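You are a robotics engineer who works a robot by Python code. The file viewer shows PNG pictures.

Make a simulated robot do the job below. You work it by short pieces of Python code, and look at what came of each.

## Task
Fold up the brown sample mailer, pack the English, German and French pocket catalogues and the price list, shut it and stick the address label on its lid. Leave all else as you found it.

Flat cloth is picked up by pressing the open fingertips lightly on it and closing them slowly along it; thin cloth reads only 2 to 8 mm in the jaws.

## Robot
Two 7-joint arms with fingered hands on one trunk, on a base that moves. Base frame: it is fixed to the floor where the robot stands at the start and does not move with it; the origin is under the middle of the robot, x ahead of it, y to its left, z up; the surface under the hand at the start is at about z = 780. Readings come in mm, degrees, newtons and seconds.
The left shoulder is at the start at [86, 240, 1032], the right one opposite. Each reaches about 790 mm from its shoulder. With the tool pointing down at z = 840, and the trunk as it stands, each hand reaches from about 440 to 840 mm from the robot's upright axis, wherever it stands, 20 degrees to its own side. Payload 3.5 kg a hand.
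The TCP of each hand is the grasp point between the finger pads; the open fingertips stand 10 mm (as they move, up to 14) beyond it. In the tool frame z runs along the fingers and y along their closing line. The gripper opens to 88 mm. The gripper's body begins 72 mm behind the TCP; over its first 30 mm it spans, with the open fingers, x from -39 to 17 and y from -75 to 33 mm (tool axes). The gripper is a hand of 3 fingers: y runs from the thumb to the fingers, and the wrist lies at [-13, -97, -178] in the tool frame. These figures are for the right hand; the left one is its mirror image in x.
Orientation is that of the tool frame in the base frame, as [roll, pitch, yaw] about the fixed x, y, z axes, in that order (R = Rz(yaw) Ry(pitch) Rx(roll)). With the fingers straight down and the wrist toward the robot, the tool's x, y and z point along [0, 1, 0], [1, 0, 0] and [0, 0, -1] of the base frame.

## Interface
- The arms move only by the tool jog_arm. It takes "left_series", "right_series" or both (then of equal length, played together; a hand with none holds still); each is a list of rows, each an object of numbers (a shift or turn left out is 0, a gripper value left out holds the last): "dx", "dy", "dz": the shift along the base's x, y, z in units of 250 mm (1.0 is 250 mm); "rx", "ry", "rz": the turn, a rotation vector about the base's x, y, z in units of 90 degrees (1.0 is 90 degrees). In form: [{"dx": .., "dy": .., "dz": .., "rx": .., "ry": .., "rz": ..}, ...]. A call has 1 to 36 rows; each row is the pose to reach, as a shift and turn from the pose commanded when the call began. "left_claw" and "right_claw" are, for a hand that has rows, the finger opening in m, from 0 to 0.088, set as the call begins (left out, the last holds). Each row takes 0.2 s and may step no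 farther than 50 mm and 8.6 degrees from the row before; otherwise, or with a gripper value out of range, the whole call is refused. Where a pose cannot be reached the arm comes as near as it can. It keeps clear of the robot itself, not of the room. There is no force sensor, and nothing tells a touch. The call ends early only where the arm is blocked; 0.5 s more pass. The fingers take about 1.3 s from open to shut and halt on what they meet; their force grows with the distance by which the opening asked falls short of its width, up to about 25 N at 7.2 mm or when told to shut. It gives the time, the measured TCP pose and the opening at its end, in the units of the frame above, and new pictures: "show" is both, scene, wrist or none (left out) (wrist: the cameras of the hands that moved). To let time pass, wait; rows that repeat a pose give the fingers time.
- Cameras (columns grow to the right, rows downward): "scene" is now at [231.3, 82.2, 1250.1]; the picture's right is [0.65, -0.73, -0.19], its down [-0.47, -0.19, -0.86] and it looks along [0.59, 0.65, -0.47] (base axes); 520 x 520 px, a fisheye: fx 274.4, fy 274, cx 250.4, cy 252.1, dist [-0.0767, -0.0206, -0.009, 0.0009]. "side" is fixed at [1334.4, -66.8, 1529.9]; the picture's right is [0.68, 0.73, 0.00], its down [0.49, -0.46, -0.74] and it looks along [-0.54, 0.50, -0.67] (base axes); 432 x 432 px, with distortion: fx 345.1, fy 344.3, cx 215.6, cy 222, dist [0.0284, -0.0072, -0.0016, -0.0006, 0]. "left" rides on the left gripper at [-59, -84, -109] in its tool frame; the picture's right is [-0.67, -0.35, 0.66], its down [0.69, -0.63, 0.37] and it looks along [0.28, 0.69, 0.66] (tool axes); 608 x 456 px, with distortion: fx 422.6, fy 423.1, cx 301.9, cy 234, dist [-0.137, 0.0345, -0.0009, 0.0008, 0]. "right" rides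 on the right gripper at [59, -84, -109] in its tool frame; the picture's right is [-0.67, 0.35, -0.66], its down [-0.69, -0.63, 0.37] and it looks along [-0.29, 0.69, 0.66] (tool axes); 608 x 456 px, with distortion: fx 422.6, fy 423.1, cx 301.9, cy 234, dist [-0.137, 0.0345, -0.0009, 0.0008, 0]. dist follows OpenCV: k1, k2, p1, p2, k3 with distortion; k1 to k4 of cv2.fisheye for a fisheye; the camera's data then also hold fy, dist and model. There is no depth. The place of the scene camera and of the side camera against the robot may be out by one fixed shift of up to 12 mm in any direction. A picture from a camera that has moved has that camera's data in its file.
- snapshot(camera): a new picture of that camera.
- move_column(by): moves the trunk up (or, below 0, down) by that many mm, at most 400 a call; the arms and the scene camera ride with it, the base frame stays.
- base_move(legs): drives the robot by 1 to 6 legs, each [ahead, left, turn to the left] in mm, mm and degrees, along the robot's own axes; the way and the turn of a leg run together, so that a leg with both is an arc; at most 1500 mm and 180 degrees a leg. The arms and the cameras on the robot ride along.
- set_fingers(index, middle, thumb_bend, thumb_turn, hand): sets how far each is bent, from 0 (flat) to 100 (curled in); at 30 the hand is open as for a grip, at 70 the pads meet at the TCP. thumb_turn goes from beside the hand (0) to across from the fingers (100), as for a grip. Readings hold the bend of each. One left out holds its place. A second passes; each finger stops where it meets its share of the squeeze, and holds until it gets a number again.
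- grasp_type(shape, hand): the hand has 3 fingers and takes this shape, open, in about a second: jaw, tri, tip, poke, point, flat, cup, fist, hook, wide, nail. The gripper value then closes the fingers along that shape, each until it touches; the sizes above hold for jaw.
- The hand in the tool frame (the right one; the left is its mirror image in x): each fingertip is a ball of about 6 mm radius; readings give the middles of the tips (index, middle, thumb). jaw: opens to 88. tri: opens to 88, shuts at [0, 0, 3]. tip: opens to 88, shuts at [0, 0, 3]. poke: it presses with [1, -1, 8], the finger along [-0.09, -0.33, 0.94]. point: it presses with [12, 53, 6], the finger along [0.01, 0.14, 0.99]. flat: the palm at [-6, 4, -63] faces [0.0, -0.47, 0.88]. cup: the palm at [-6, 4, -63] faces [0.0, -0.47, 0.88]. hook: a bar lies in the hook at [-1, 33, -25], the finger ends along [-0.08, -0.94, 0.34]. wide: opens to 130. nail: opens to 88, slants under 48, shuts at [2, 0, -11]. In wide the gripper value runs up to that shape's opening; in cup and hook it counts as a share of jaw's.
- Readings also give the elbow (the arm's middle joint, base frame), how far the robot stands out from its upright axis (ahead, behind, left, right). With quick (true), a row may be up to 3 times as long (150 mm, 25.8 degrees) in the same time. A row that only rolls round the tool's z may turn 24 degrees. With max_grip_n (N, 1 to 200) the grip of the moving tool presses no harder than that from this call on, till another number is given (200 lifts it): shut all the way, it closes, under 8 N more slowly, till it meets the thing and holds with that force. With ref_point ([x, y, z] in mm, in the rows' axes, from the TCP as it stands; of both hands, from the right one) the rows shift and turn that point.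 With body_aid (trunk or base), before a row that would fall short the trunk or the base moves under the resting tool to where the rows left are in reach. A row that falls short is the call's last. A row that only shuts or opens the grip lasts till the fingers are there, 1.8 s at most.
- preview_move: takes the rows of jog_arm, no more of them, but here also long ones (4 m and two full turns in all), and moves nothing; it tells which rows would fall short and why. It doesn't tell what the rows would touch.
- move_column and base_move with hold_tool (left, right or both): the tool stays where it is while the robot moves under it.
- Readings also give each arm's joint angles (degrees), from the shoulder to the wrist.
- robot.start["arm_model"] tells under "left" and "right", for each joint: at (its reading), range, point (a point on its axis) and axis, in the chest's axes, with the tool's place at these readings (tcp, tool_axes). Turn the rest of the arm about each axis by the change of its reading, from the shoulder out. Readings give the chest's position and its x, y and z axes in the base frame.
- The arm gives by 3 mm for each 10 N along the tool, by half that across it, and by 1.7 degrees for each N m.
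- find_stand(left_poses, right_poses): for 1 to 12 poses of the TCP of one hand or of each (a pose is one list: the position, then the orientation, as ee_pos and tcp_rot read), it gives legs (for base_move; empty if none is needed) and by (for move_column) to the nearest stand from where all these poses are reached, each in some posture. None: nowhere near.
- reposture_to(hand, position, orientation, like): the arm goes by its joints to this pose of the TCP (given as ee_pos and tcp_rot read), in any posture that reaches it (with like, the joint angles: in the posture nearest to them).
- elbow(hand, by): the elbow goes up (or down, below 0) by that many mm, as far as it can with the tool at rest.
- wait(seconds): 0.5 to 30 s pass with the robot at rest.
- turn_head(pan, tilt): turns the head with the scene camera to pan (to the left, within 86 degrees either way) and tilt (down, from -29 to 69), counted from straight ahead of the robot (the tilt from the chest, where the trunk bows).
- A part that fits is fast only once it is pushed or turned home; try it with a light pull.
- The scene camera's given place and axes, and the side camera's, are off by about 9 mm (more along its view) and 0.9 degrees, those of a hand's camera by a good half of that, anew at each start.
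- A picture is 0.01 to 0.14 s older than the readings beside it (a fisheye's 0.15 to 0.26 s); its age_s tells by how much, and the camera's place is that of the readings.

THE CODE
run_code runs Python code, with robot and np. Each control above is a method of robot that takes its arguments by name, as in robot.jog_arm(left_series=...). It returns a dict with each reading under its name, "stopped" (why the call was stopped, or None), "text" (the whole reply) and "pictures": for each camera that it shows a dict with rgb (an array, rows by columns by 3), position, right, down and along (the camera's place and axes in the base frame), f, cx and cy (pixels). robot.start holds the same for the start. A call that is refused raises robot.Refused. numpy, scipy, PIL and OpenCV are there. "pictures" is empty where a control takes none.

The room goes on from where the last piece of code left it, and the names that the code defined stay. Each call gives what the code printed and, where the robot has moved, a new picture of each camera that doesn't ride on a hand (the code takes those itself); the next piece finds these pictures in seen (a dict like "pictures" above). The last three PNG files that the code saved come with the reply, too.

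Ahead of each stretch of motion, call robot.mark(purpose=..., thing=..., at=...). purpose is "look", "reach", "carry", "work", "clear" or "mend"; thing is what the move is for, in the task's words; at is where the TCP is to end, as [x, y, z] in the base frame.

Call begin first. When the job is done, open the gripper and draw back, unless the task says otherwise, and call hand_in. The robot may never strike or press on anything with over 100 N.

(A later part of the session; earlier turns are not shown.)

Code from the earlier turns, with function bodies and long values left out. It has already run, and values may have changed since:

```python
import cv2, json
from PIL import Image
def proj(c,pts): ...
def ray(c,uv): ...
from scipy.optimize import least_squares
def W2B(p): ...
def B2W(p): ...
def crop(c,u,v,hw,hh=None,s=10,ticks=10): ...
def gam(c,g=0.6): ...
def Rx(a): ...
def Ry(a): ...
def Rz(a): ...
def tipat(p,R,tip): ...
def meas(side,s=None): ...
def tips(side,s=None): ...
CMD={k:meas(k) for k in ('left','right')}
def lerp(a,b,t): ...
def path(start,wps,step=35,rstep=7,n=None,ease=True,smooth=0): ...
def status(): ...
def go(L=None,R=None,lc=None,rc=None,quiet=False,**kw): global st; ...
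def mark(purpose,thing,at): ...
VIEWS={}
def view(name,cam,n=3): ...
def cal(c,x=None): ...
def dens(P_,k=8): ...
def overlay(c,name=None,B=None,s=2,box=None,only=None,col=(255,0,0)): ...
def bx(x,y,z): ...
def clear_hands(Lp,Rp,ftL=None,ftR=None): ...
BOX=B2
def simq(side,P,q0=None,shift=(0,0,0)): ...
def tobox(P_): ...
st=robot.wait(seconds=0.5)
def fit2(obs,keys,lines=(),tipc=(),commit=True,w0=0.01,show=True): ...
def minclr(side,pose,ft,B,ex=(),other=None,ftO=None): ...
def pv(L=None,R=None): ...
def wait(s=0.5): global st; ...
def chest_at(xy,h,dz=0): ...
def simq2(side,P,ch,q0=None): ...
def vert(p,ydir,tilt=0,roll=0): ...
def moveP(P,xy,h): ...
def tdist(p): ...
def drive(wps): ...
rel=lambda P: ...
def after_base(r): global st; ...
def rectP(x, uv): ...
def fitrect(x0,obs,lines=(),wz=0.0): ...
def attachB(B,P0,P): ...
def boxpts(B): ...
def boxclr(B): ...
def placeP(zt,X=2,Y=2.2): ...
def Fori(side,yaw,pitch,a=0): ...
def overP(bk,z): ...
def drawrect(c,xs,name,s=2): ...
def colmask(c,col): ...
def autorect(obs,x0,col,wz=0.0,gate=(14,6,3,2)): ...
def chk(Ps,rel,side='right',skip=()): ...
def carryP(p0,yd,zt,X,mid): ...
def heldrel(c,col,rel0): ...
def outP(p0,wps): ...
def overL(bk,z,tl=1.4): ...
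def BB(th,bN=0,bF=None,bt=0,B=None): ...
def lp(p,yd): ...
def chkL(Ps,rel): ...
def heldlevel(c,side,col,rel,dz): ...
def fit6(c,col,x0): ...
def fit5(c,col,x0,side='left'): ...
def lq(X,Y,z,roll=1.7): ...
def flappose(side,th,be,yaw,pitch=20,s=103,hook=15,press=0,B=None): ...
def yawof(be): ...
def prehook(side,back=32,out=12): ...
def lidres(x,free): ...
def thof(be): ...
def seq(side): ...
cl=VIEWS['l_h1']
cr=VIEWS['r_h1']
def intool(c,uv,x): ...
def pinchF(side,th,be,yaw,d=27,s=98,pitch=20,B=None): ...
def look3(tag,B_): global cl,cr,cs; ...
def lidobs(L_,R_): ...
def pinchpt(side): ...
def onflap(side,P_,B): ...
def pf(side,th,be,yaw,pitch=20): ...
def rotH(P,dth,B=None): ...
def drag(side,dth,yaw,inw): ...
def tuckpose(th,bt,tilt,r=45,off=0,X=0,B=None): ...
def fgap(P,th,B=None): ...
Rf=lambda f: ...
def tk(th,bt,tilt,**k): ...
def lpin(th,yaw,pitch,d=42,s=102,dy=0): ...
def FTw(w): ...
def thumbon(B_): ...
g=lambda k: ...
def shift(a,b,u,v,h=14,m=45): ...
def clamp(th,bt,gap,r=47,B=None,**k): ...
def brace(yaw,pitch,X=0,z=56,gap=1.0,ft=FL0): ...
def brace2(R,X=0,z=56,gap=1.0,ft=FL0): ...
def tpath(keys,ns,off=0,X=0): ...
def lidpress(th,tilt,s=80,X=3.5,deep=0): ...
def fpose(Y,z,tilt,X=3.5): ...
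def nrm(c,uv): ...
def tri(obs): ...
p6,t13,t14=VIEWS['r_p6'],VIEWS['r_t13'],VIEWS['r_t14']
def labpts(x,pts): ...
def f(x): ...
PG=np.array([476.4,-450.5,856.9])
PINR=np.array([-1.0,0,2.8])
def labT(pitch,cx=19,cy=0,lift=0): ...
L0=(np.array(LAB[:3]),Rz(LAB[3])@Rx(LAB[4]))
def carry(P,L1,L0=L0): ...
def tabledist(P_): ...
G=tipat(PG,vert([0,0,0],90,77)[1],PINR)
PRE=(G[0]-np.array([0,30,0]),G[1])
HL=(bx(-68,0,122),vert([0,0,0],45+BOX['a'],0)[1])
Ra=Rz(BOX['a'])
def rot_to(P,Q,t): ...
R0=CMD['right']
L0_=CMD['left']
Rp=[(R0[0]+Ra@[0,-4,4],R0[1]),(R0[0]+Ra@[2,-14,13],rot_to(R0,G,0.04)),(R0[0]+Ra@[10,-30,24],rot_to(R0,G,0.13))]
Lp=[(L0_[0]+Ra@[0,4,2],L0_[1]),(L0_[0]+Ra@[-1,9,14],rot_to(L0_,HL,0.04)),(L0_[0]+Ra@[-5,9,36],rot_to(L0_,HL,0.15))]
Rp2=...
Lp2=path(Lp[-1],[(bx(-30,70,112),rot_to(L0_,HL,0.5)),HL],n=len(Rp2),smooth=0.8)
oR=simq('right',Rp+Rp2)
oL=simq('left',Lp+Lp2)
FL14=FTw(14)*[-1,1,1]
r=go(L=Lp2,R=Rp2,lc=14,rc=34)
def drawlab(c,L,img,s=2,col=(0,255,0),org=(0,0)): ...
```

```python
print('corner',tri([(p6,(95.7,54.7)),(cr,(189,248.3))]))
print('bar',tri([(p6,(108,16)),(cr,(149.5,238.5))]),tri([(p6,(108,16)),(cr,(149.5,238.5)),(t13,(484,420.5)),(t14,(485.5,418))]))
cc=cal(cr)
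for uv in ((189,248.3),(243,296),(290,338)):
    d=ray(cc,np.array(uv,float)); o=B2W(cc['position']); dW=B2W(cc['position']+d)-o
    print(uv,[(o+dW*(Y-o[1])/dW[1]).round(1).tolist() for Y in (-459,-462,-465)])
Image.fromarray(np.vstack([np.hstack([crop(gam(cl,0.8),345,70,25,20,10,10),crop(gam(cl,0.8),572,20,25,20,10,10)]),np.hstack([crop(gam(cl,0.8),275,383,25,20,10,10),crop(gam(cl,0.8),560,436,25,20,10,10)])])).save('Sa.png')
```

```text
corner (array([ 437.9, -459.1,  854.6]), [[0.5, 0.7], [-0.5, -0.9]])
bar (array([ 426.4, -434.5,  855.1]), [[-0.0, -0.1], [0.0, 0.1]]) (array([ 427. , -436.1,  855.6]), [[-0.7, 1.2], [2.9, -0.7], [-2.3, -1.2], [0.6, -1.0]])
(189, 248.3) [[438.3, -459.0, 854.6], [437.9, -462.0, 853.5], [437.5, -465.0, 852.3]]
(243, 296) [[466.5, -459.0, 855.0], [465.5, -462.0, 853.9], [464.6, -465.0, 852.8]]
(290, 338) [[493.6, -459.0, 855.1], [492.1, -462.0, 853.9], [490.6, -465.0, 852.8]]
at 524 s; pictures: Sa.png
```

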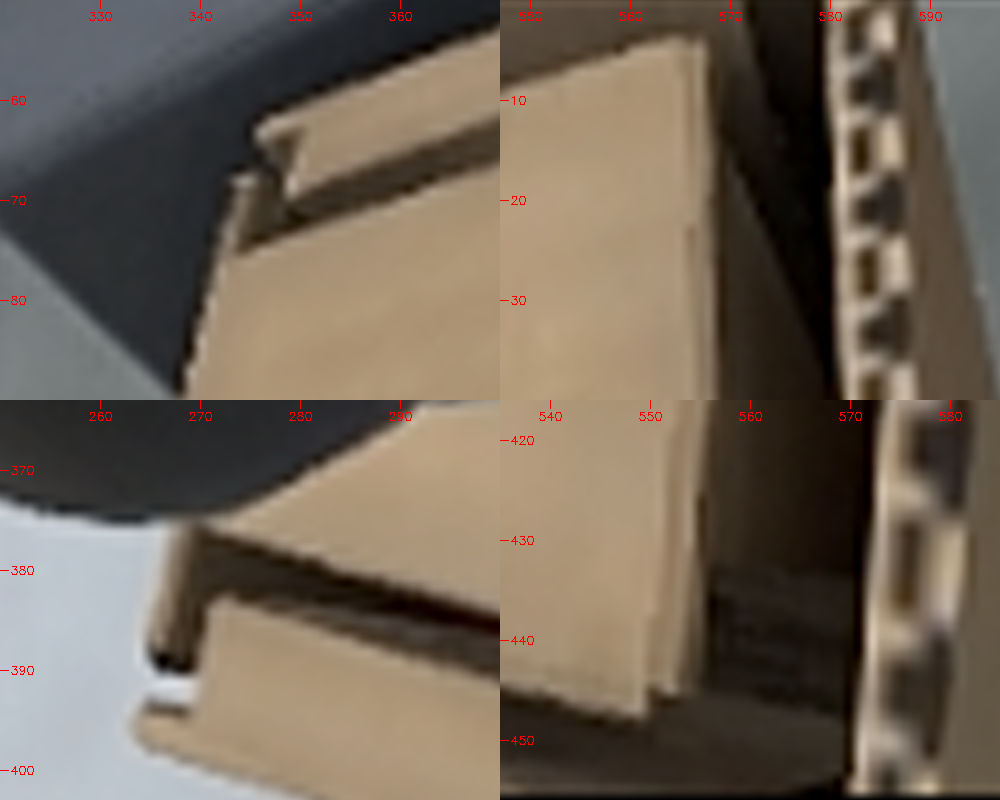

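```python
obs=[(cl,('lid',(99.5,141.3),-2),(344,75)),(cl,('lid',(99.5,280.8),-2),(565.5,4)),(cl,('lid',(-99.5,280.8),-2),(550,447.5)),(cl,('lid',(-99.5,141.3),-2),(269.5,375.5)),(cl,('outF',(180.2,72.5),-2),(346,63)),(cl,('outN',(-180.2,72.5),-2),(263.5,395.5)),(cl,('spN',(-186.2,68),-2),(271.5,383)),(cl,('spF',(186.2,68),-2),(349,70))]
lines=[(cl,('front',(-108,-140.5),(108,-140.5),0),(580,0)),(cl,('front',(-108,-140.5),(108,-140.5),0),(570.5,455))]
B=fit2(obs,['x','y','a','back','lid','front','dz'],lines,commit=False); print(B['back']+B['lid']-90)
B=fit2(obs,['x','y','a','back','lid','front'],lines,commit=False); print(B['back']+B['lid']-90); BL0=B
L0=(np.array([476.3,-402.7,855.2]),Rz(-0.4))
PG=np.array([476.2,-447.7,854.9]); offR=meas('right')[0]-CMD['right'][0]
G=tipat(PG,vert([0,0,0],90,77)[1],PINR); Gc=(G[0]-offR*[1,0.5,1],G[1])
Rp=path(CMD['right'],[Gc],step=12); print(len(Rp),Gc[0],minclr('right',G,FTw(0),BOX),pv(R=Rp))
mark('reach','address label',G[0])
r=go(R=Rp); print(r['stopped'])
cr=view('r_b1','right'); Image.fromarray(drawlab(cr,L0,crop(gam(cr,0.7),304,228,304,228,2,50))).save('Sb.png')
```

```text
{'x': 288.4, 'y': -403.1, 'a': -9.0, 'back': 89.0, 'lid': 92.1, 'front': 87.4, 'dz': -1.8} resid [[-1.3, 1.3], [1.1, -0.5], [0.5, -0.2], [-1.3, -1.0], [0.2, 1.2], [0.1, -0.3], [0.5, 0.0], [-0.2, 0.2]] [-0.5, 0.3]
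91.17307603499037
{'x': 288.0, 'y': -404.5, 'a': -8.9, 'back': 88.1, 'lid': 93.7, 'front': 88.3} resid [[-2.9, -0.0], [1.1, -0.8], [1.3, 0.3], [-3.3, -0.8], [-0.0, -0.7], [-0.5, 0.5], [-0.1, 0.6], [-0.4, -1.7]] [-0.0, 0.0]
91.81082233534357
4 [ 475.7 -449.5  856.7] (3.9, 'bar:m_tip') every row is in reach
  >> right joints allow a turn about the tool's z of: [110.0, -290.0]
left tcp [ 224.1 -394.9  905. ] off [ 1.5 -1.6  0.6] ang 0.6 w 15.1 q [ 95.  58. -88. 105.  91. -45.  35.] elbow [-109. -573. 1157.]
    tips [[237.2, -391.3, 901.6], [229.7, -380.2, 901.7], [213.8, -402.4, 902.8]] tool [[-4.8, 12.6, 3.5], [8.6, 13.1, 3.3], [0.1, -12.8, 2.1]] [64.0, 64.0, 63.0, 100.0]
right tcp [ 474.3 -451.4  856.4] off [-1.4 -1.9 -0.3] ang 0.4 w 35.0 q [  48.   54.  -91.  112.  -36. -115.  159.] elbow [ 720. -706.  964.]
    tips [[469.4, -442.5, 877.5], [483.0, -443.5, 876.1], [474.9, -454.9, 832.9]] tool [[4.9, 22.6, 3.8], [-8.7, 21.0, 3.1], [-0.7, -23.7, 2.0]] [55.0, 55.0, 53.0, 100.0]
None
at 525 s; pictures: scene, side, Sb.png
```

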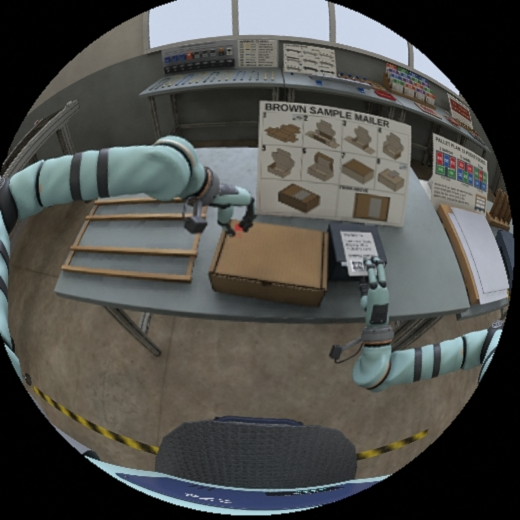

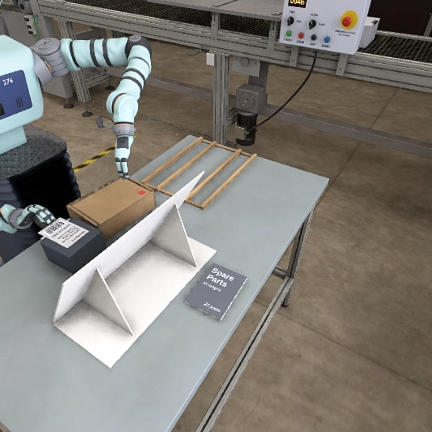

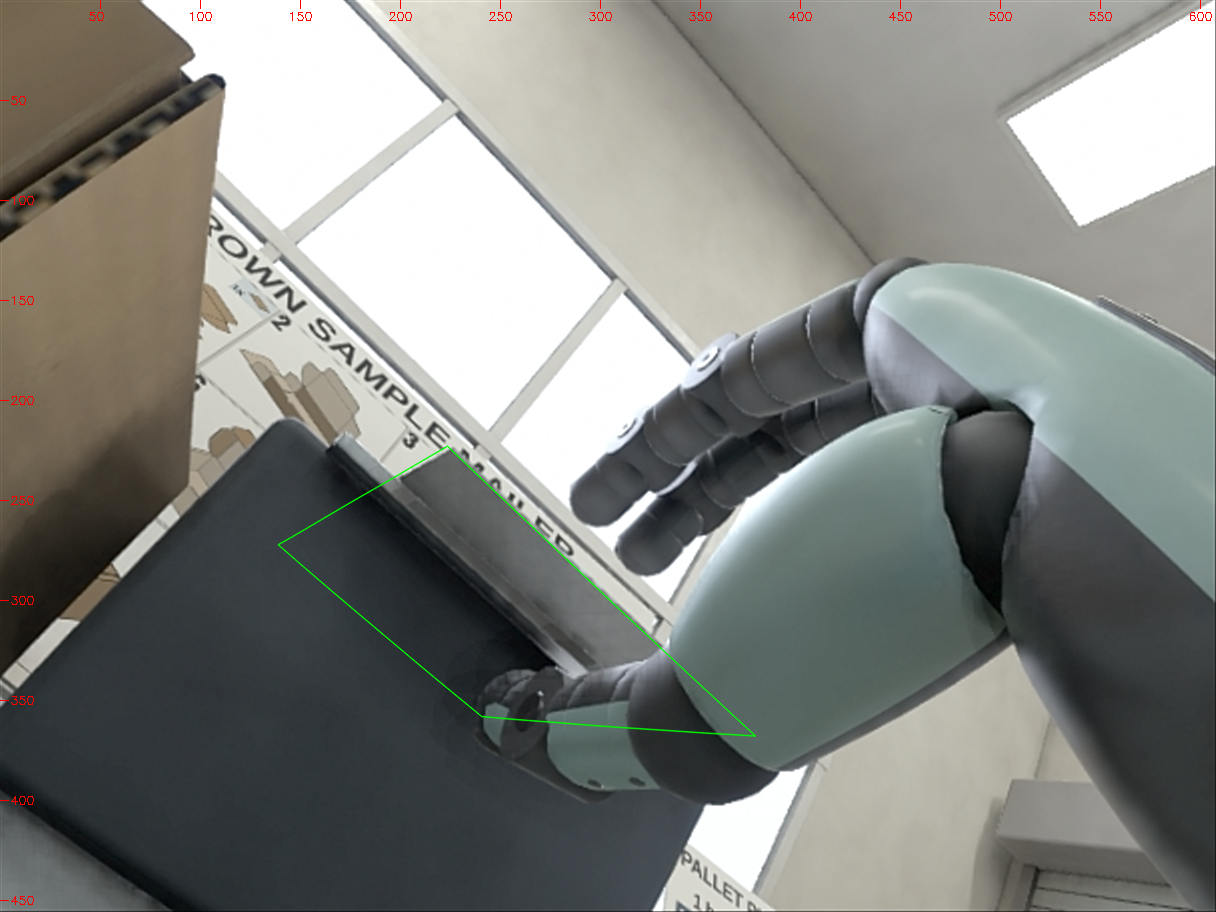

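```python
P=(CMD['right'][0]+[0,1.5,-0.3],CMD['right'][1])
r=go(R=[P]*4,rc=0,max_grip_n=14); print(r['stopped'])
cr=view('r_b2','right'); Image.fromarray(drawlab(cr,L0,crop(gam(cr,0.7),304,228,304,228,2,50))).save('Sb.png')
cs=view('sc_b2','scene'); sd=view('sd_b2','side'); Image.fromarray(np.hstack([crop(gam(cs,0.8),365,260,40,40,7,10),crop(sd,60,230,40,40,7,10)])).save('h.png')
```

```text
>> right joints allow a turn about the tool's z of: [110.0, -290.0]
left tcp [ 224.1 -394.9  905. ] off [ 1.5 -1.6  0.6] ang 0.6 w 15.1 q [ 95.  58. -88. 105.  91. -45.  35.] elbow [-112. -574. 1156.]
    tips [[237.2, -391.3, 901.6], [229.7, -380.2, 901.7], [213.8, -402.4, 902.8]] tool [[-4.8, 12.6, 3.5], [8.6, 13.1, 3.3], [0.1, -12.8, 2.1]] [64.0, 64.0, 63.0, 100.0]
right tcp [ 474.9 -450.5  856.3] off [-0.7 -2.5 -0.1] ang 0.4 w 11.3 q [  48.   54.  -91.  111.  -36. -115.  159.] elbow [ 720. -704.  963.]
    tips [[470.5, -444.7, 863.1], [484.2, -445.2, 865.7], [475.0, -451.5, 842.2]] tool [[4.4, 7.9, 4.1], [-9.3, 10.4, 3.0], [-0.1, -13.9, 2.3]] [68.0, 66.0, 63.0, 100.0]
None
at 527 s; pictures: scene, side, Sb.png, h.png
```

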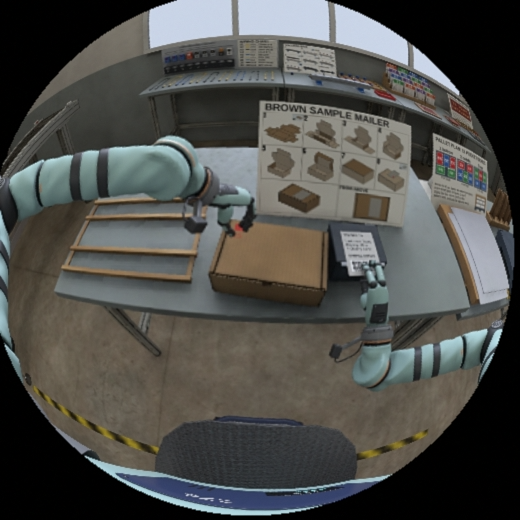

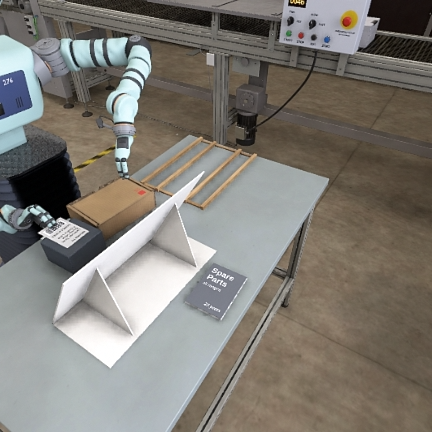

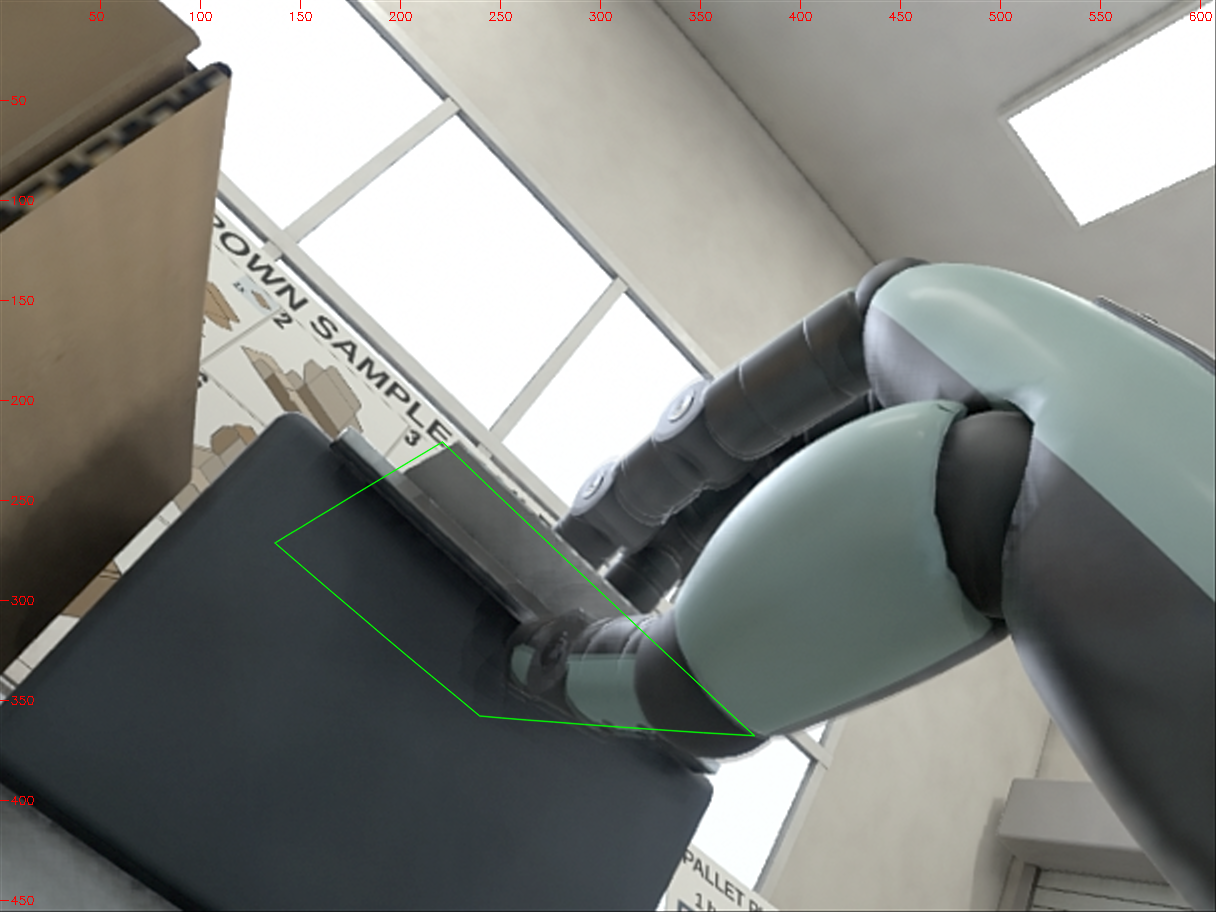

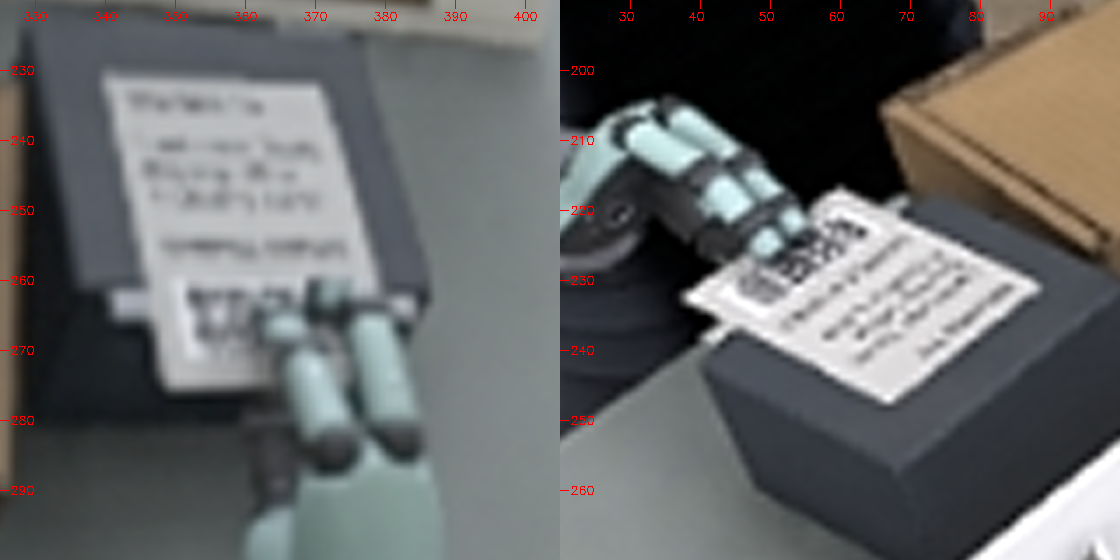

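```python
r=wait(1.0); status()
cr=view('r_b3','right'); Image.fromarray(drawlab(cr,L0,crop(gam(cr,0.7),304,228,304,228,2,50))).save('Sb.png')
cs=view('sc_b3','scene'); sd=view('sd_b3','side'); Image.fromarray(np.hstack([crop(gam(cs,0.8),365,260,40,40,7,10),crop(sd,60,230,40,40,7,10)])).save('h.png')
```

```text
left tcp [ 224. -395.  905.] off [ 1.4 -1.8  0.6] ang 0.6 w 15.1 q [ 95.  58. -88. 105.  91. -45.  35.] elbow [-109. -572. 1160.]
    tips [[237.0, -391.5, 901.6], [229.5, -380.4, 901.7], [213.6, -402.5, 902.8]] tool [[-4.8, 12.6, 3.5], [8.6, 13.1, 3.3], [0.1, -12.8, 2.1]] [64.0, 64.0, 63.0, 100.0]
right tcp [ 474.5 -449.6  857. ] off [-1.2 -1.6  0.6] ang 0.3 w 0.1 q [  48.   54.  -91.  111.  -36. -115.  159.] elbow [ 720. -704.  963.]
    tips [[469.3, -446.1, 858.3], [484.2, -445.7, 859.4], [473.9, -449.0, 850.9]] tool [[5.2, 2.0, 3.1], [-9.7, 3.3, 3.2], [0.6, -5.8, 1.9]] [70.0, 71.0, 70.0, 100.0]
at 528 s; pictures: scene, side, Sb.png, h.png
```

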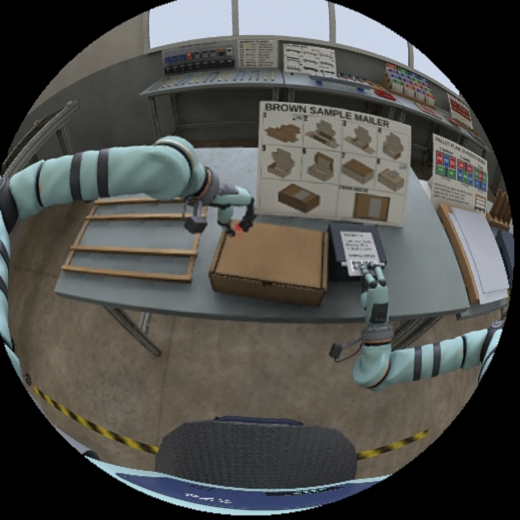

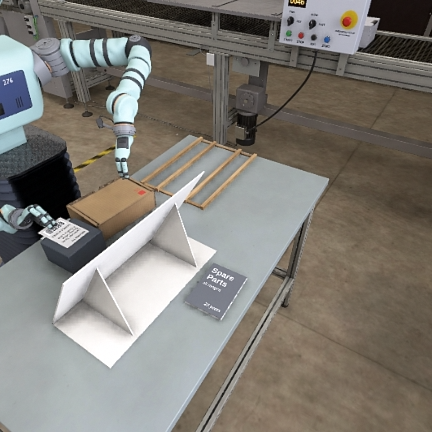

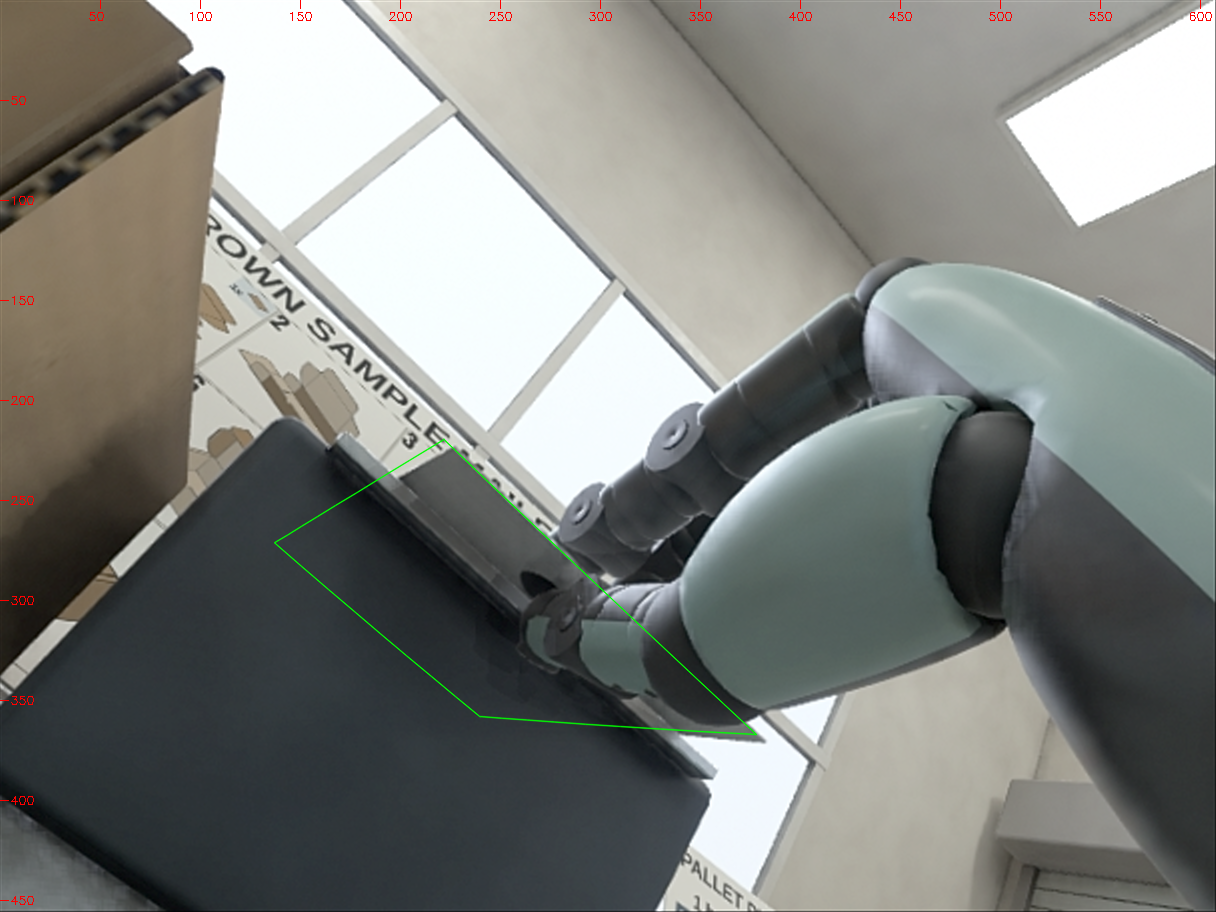

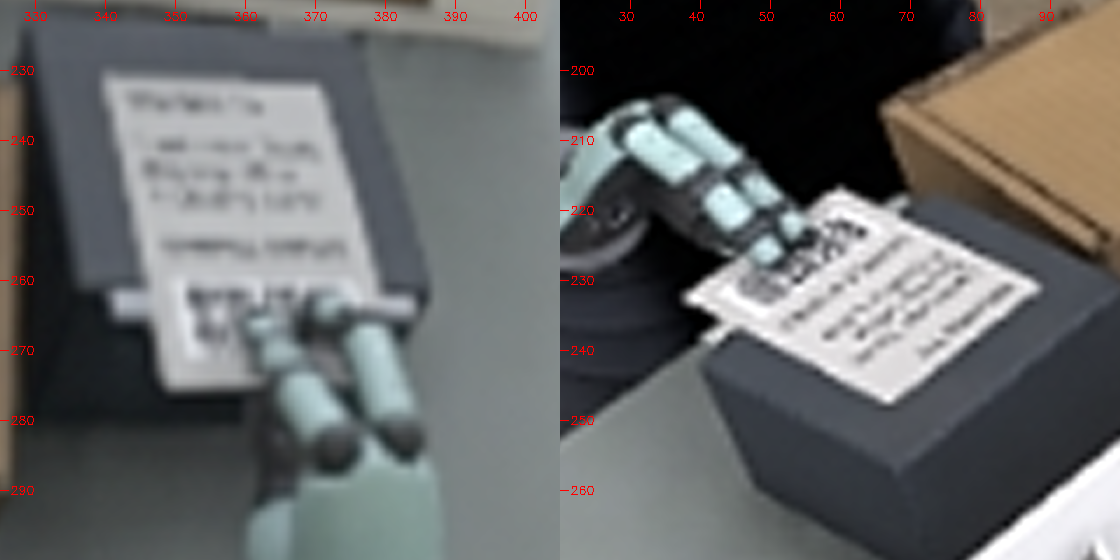

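```python
G0=meas('right'); C0=CMD['right']
Rp=[(C0[0]+d,C0[1]) for d in np.array([(0,0.3,3),(0,1.2,9),(0,3,18),(0,5,28),(0,5,36),(-2,4,41)],float)]
mark('carry','address label',Rp[-1][0])
r=go(R=Rp); print(r['stopped'])
cr=view('r_b4','right'); Image.fromarray(drawlab(cr,carry(L0,meas('right'),G0),crop(gam(cr,0.7),304,228,304,228,2,50))).save('Sb.png')
cl=view('l_b4','left'); Image.fromarray(drawlab(cl,carry(L0,meas('right'),G0),crop(gam(cl,0.8),304,228,304,228,2,50))).save('Sa.png')
cs=view('sc_b4','scene'); sd=view('sd_b4','side'); Image.fromarray(np.hstack([crop(gam(cs,0.8),365,250,40,40,7,10),crop(sd,60,222,40,40,7,10)])).save('h.png')
```

```text
>> right joints allow a turn about the tool's z of: [110.0, -290.0]
left tcp [ 224.1 -395.   905.1] off [ 1.5 -1.7  0.7] ang 0.5 w 15.1 q [ 95.  58. -88. 105.  91. -45.  35.] elbow [-110. -572. 1159.]
    tips [[237.1, -391.4, 901.7], [229.6, -380.3, 901.8], [213.7, -402.5, 902.9]] tool [[-4.8, 12.6, 3.5], [8.6, 13.1, 3.3], [0.1, -12.8, 2.1]] [64.0, 64.0, 63.0, 100.0]
right tcp [ 474.2 -444.9  897.3] off [ 0.6 -0.9 -0.1] ang 0.2 w 0.1 q [  50.   58.  -89.  118.  -35. -113.  154.] elbow [ 731. -703.  986.]
    tips [[469.5, -442.0, 897.0], [484.4, -441.9, 899.3], [473.6, -444.3, 891.2]] tool [[4.7, 0.3, 2.9], [-10.1, 2.7, 2.5], [0.6, -5.8, 1.9]] [70.0, 71.0, 70.0, 100.0]
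None
at 529 s; pictures: scene, side, Sb.png, Sa.png, h.png
```

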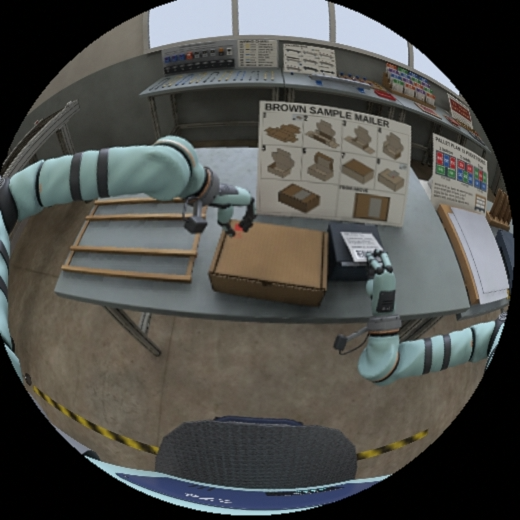

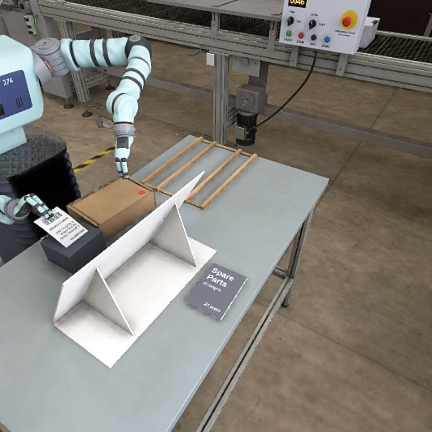

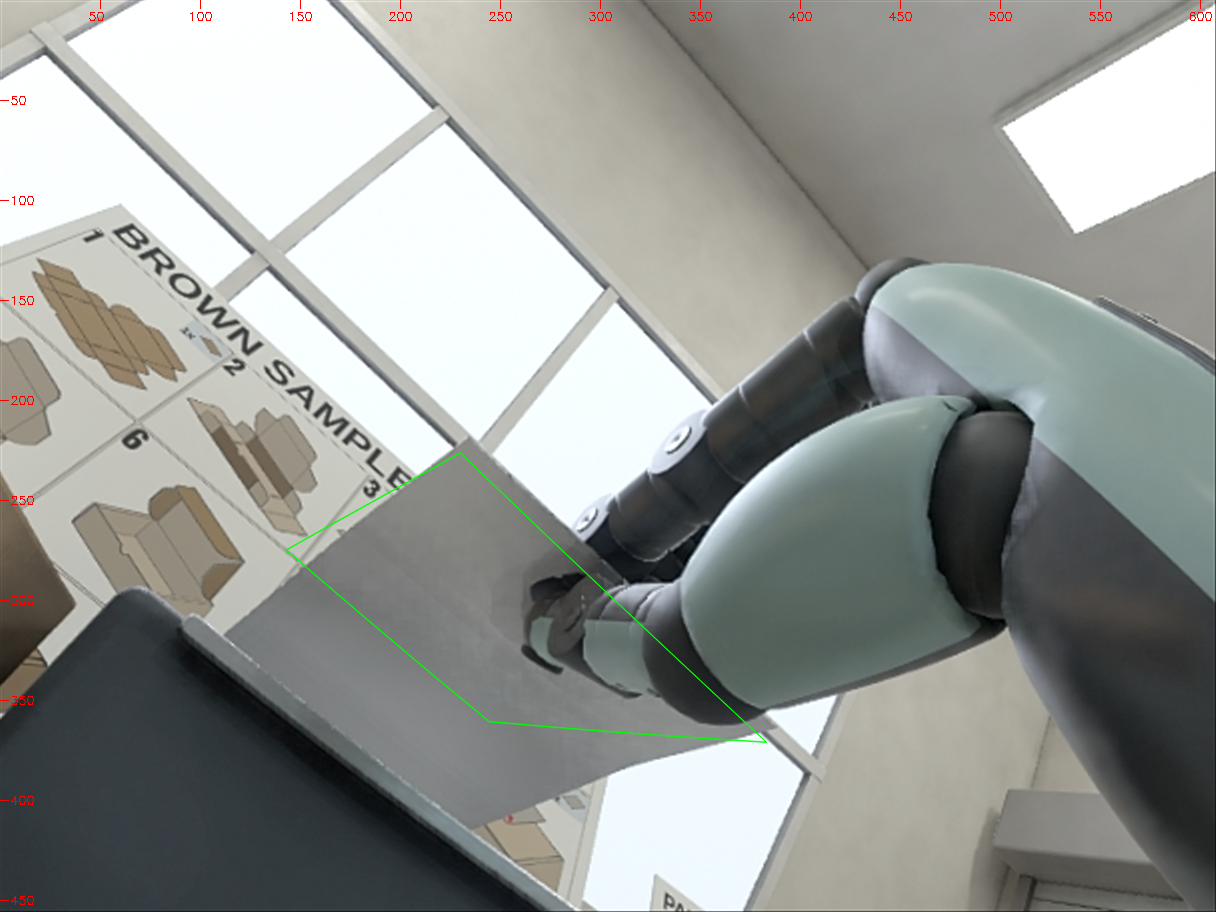

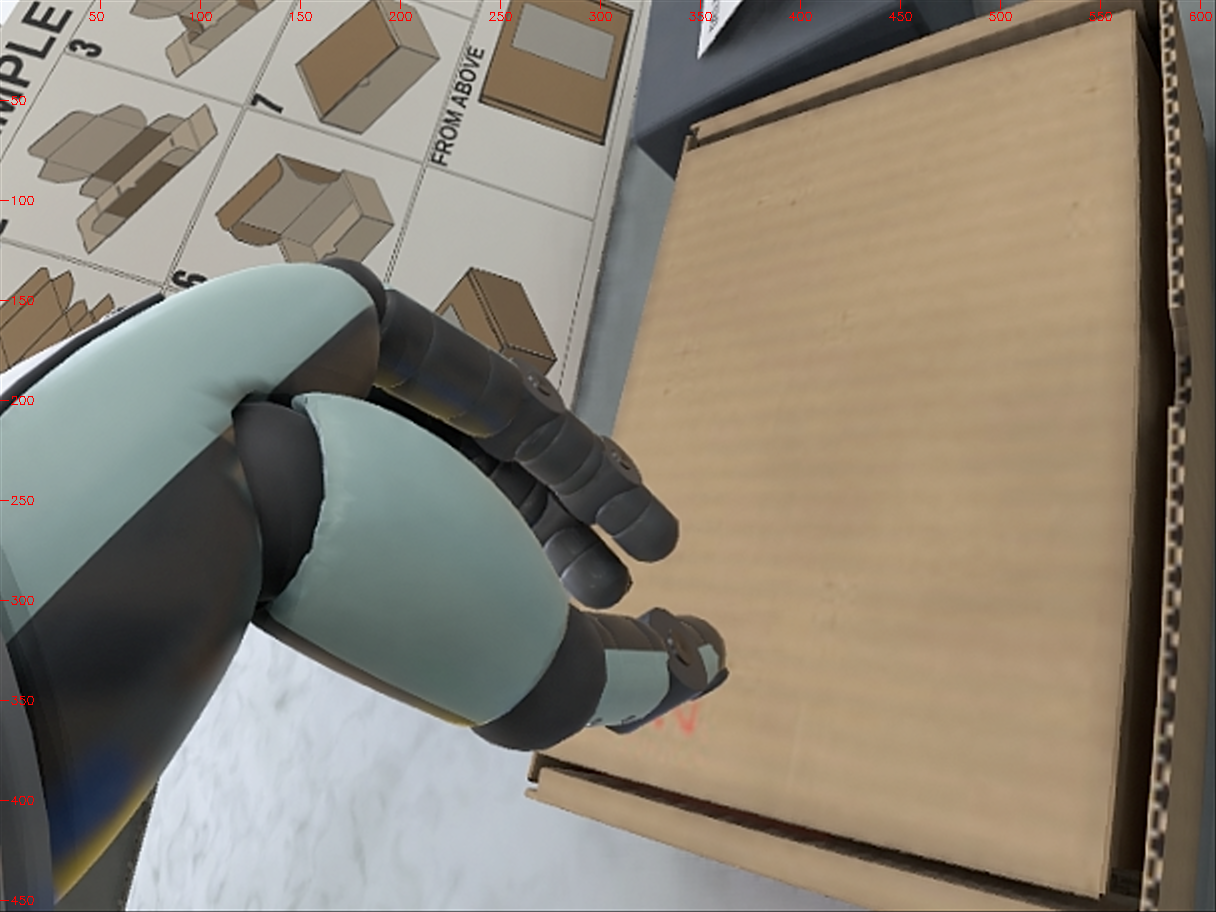

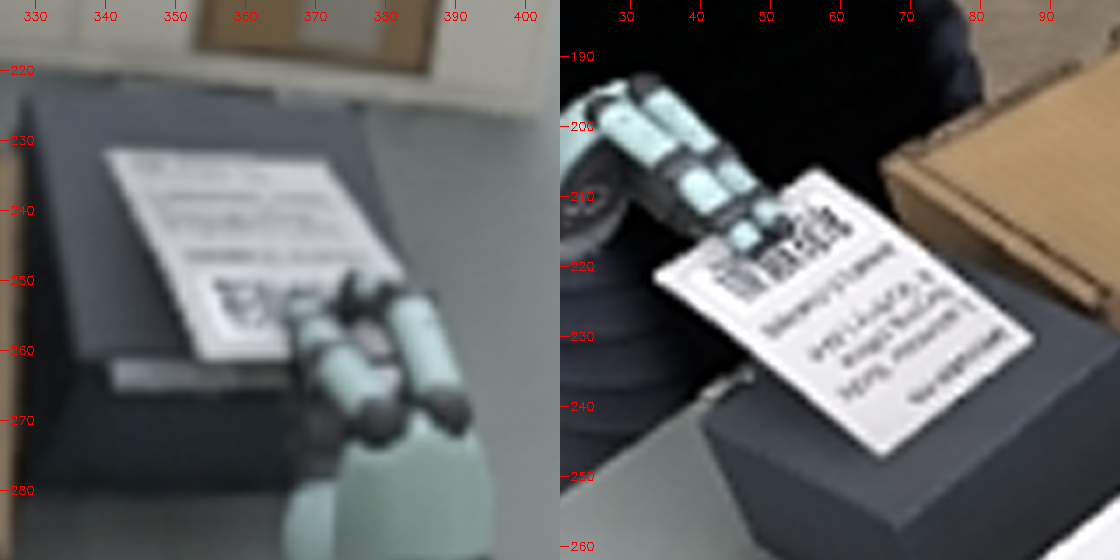

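```python
C0=CMD['right']; 
Rp=[(C0[0]+d,Rz(a_)@C0[1]) for d,a_ in zip(np.array([(-1,0,6),(-6,-1,17),(-16,-2,25),(-28,-3,28)],float),(0,-0.5,-1.5,-2.5))]
print(pv(R=Rp))
mark('carry','address label',bx(19,-46,105))
r=go(R=Rp,max_grip_n=7); print(r['stopped'])
cr=view('r_b5','right'); Image.fromarray(crop(gam(cr,0.7),304,228,304,228,2,50)).save('Sb.png')
cl=view('l_b5','left'); Image.fromarray(crop(gam(cl,0.8),304,228,304,228,2,50)).save('Sa.png')
cs=view('sc_b5','scene'); sd=view('sd_b5','side'); Image.fromarray(np.hstack([crop(gam(cs,0.8),360,245,40,40,7,10),crop(sd,62,212,40,40,7,10)])).save('h.png')
```

```text
every row is in reach
  >> right joints allow a turn about the tool's z of: [100.0, -220.0]
left tcp [ 223.9 -394.9  905.1] off [ 1.3 -1.7  0.7] ang 0.6 w 15.1 q [ 95.  58. -88. 105.  91. -45.  35.] elbow [-110. -572. 1159.]
    tips [[237.0, -391.4, 901.7], [229.4, -380.3, 901.8], [213.5, -402.4, 902.9]] tool [[-4.8, 12.6, 3.5], [8.6, 13.1, 3.3], [0.1, -12.8, 2.1]] [64.0, 64.0, 63.0, 100.0]
right tcp [ 444.1 -449.   925.2] off [-1.5 -2.  -0.2] ang 0.4 w 0.1 q [  52.   53.  -86.  123.  -30. -117.  146.] elbow [ 716. -687.  972.]
    tips [[439.7, -446.6, 923.9], [453.2, -444.3, 927.8], [445.2, -448.5, 917.1]] tool [[4.5, -0.8, 2.4], [-8.8, 3.7, 4.4], [-1.1, -7.8, 2.4]] [71.0, 71.0, 69.0, 100.0]
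None
at 531 s; pictures: scene, side, Sb.png, Sa.png, h.png
```

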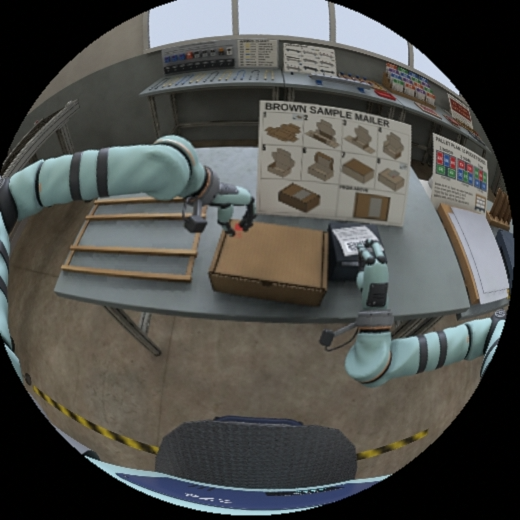

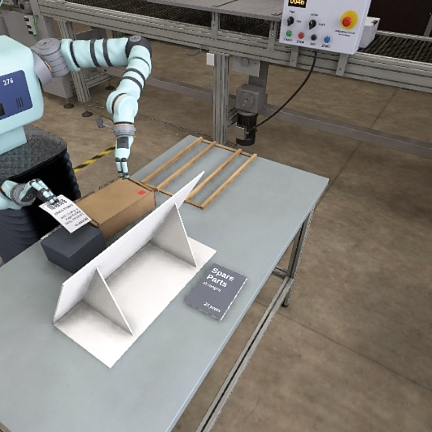

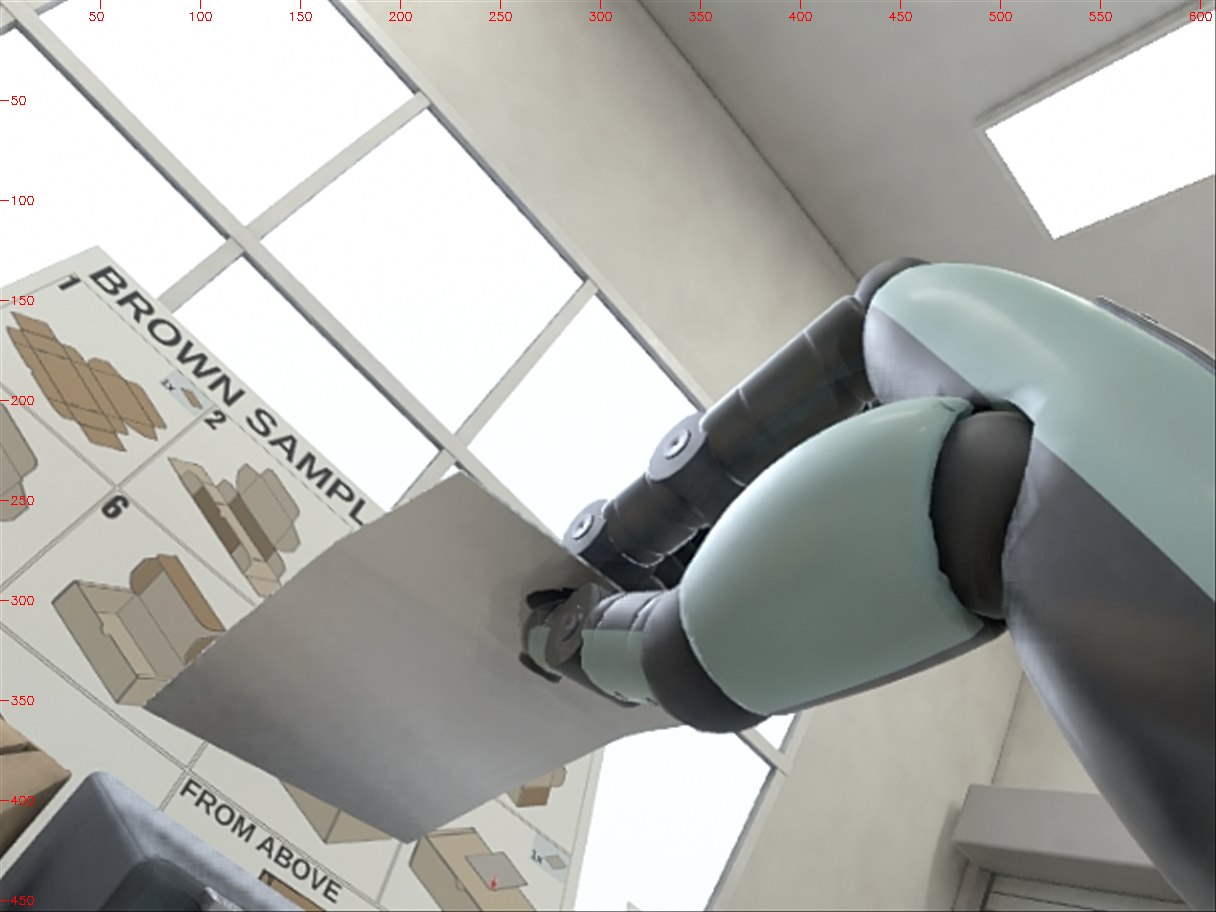

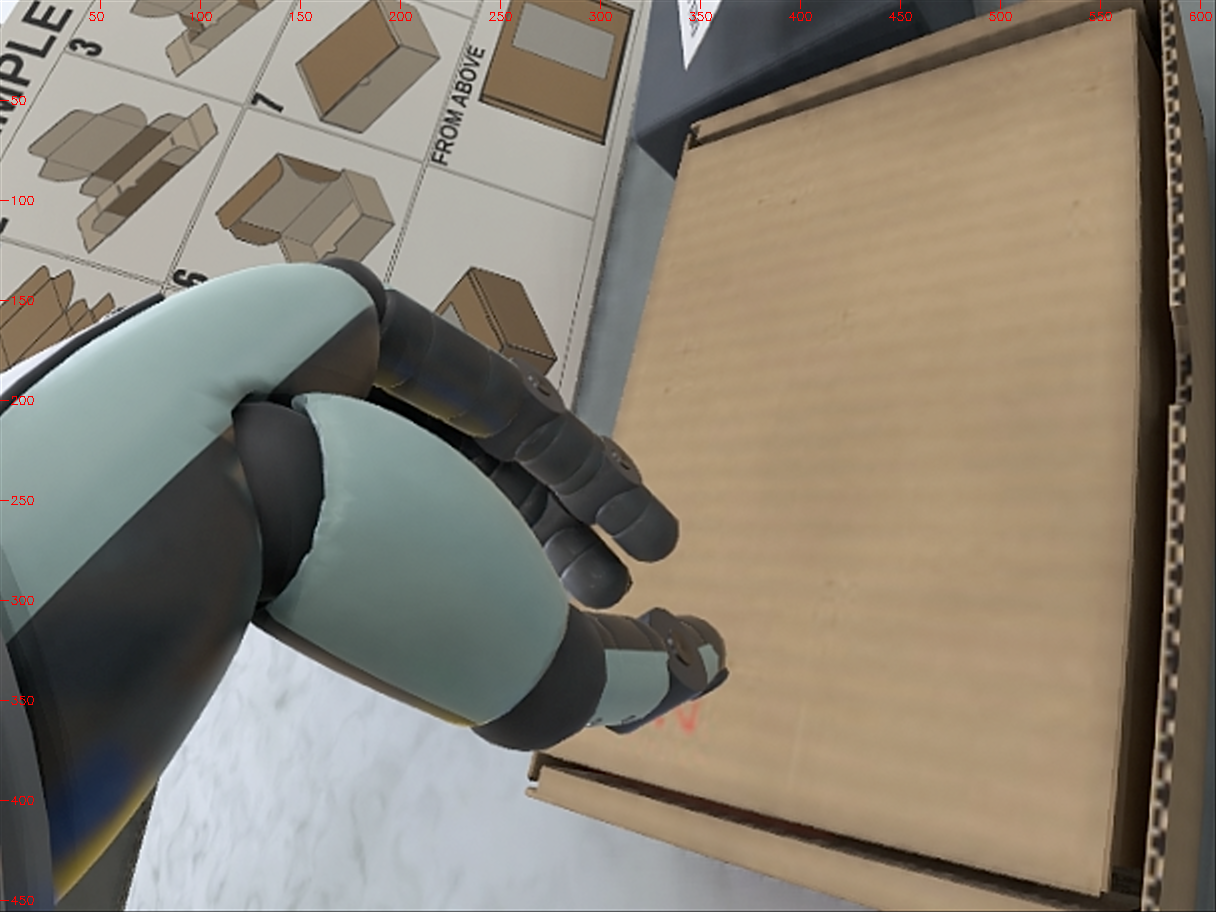

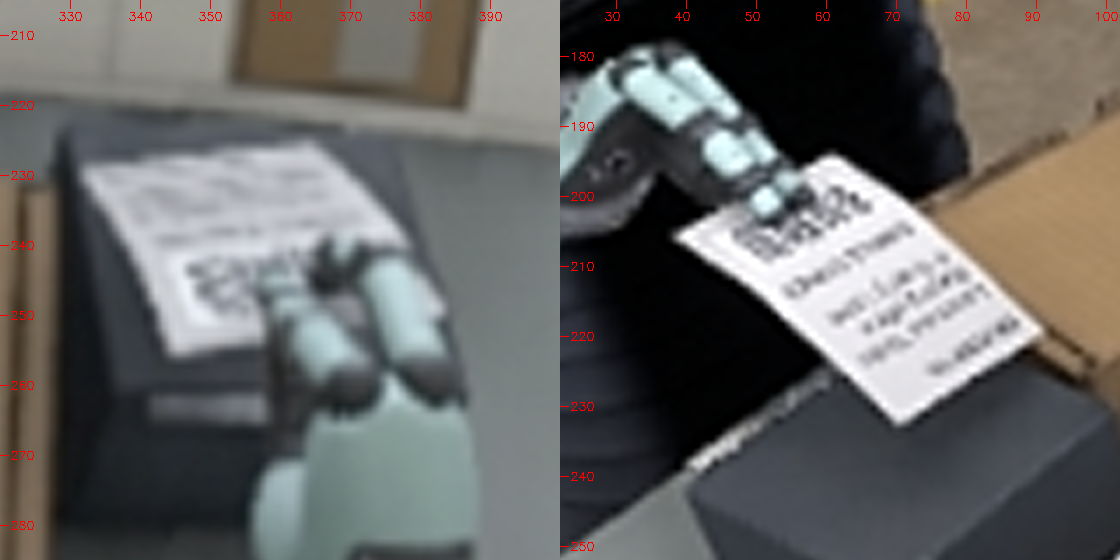

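```python
def chain(x,pts):
    """x: near-edge middle (3), yaw, pitch(down), roll, three kink angles; pts: (u across, v from near edge)"""
    R=Rz(x[3])@Ry(x[5])@Rx(-x[4]); o=[]; seg=114/4
    for u,v in pts:
        p=np.array(x[:3],float); Q=R.copy(); rem=v
        for k in range(4):
            d=min(rem,seg) if k<3 else rem; p=p+Q@[0,d,0]; rem-=d
            if rem<=0: break
            Q=Q@Rx(-x[6+k])
        o.append(p+R@[u,0,0])
    return np.array(o)
CN=[(-38,0),(38,0),(38,114),(-38,114)]
x0=np.r_[L0[0]-L0[1]@[0,57,0],-0.4,0,0,0,0,0]
c3=chain(x0,CN)
sdb=np.array([(60,216.5),(37.5,232.5),(67,248),(88.7,231)])-proj(cal(VIEWS['sd_b3']),W2B(c3)); print(sdb.round(1))
scb=np.array([(348,276),(np.nan,np.nan),(371,232),(339.7,230.2)])-proj(cal(VIEWS['sc_b3']),W2B(c3)); print(scb.round(1))
sdb=sdb.mean(0); scb=np.nanmean(scb,0)
def fitlab(obs,x0,lines=(),pin=True):
    tp=tips('right')
    def f(x):
        o=[]
        for c,uv_,px,w in obs: o+=list(w*(proj(cal(c),W2B(chain(x,[uv_])))[0]-px))
        for c,u,px in lines:
            P=proj(cal(c),W2B(chain(x,[(u,v) for v in np.linspace(0,114,40)]))); i=min(np.linalg.norm(P-px,axis=1).argmin(),38); t=P[i+1]-P[i]; t/=np.linalg.norm(t); e=np.array(px)-P[i]; o.append(t[0]*e[1]-t[1]*e[0])
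        if pin:
            R=Rz(x[3])@Ry(x[5])@Rx(-x[4]); o.append(((tp[:2].mean(0)+tp[2])/2-x[:3])@R[:,2])
        return np.r_[o,x[6:]*0.03]
    s=least_squares(f,x0); print(s.x.round(1),s.fun.round(1)); return s.x
obs=[(cr,CN[0],(228,235),1),(cr,CN[3],(73,353),1),(cr,CN[2],(204,421),1),(cl,CN[3],(342,34),1)]+[(sd,a,np.array(b)-sdb,1) for a,b in zip(CN,[(60.5,194),(38,206),(70,233),(91,220)])]+[(cs,a,np.array(b)-scb,1) for a,b in ((CN[0],(344,256)),(CN[3],(331.5,228.5)),(CN[2],(365,225)))]
XL=fitlab(obs,np.r_[445,-459,922,-3,10,-10,10,5,0],lines=[(cr,-38,(178,265)),(cr,-38,(140,296)),(cr,38,(312,368)),(cr,38,(260,392))])
print(chain(XL,CN).round(1)); G5=meas('right')
R_=Rz(XL[3])@Ry(XL[5])@Rx(-XL[4]); print('tips on label',((tips('right')-XL[:3])@R_).round(1))
```

```text
[[-1.6 -2.4]
 [-2.3 -2. ]
 [-2.4 -1.7]
 [-1.8 -1.6]]
[[-0.   4.9]
 [ nan  nan]
 [ 1.7  2.4]
 [ 0.6  2.1]]
[ 445.9 -459.5  924.1    2.6   10.8   -9.5   18.7   -5.8   11.9] [ 1.2  0.7 -0.9  0.8  1.9 -0.5 -1.8  1.5  0.3  0.4  0.3 -0.  -0.  -0.5 -0.4 -0.7 -0.8 -0.8 -0.6  1.7 -1.1  1.5 -1.3 -0.4  1.  -0.2 -0.3  0.6 -0.2  0.4]
[[ 408.5 -461.2  917.8]
 [ 483.4 -457.8  930.4]
 [ 486.6 -355.5  883.5]
 [ 411.7 -358.9  870.9]]
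tips on label [[-5.6 12.8  3.2]
 [ 8.4 14.1  5.1]
 [-1.4 12.1 -4.7]]
at 531 s; pictures: none, as the robot has not moved
```

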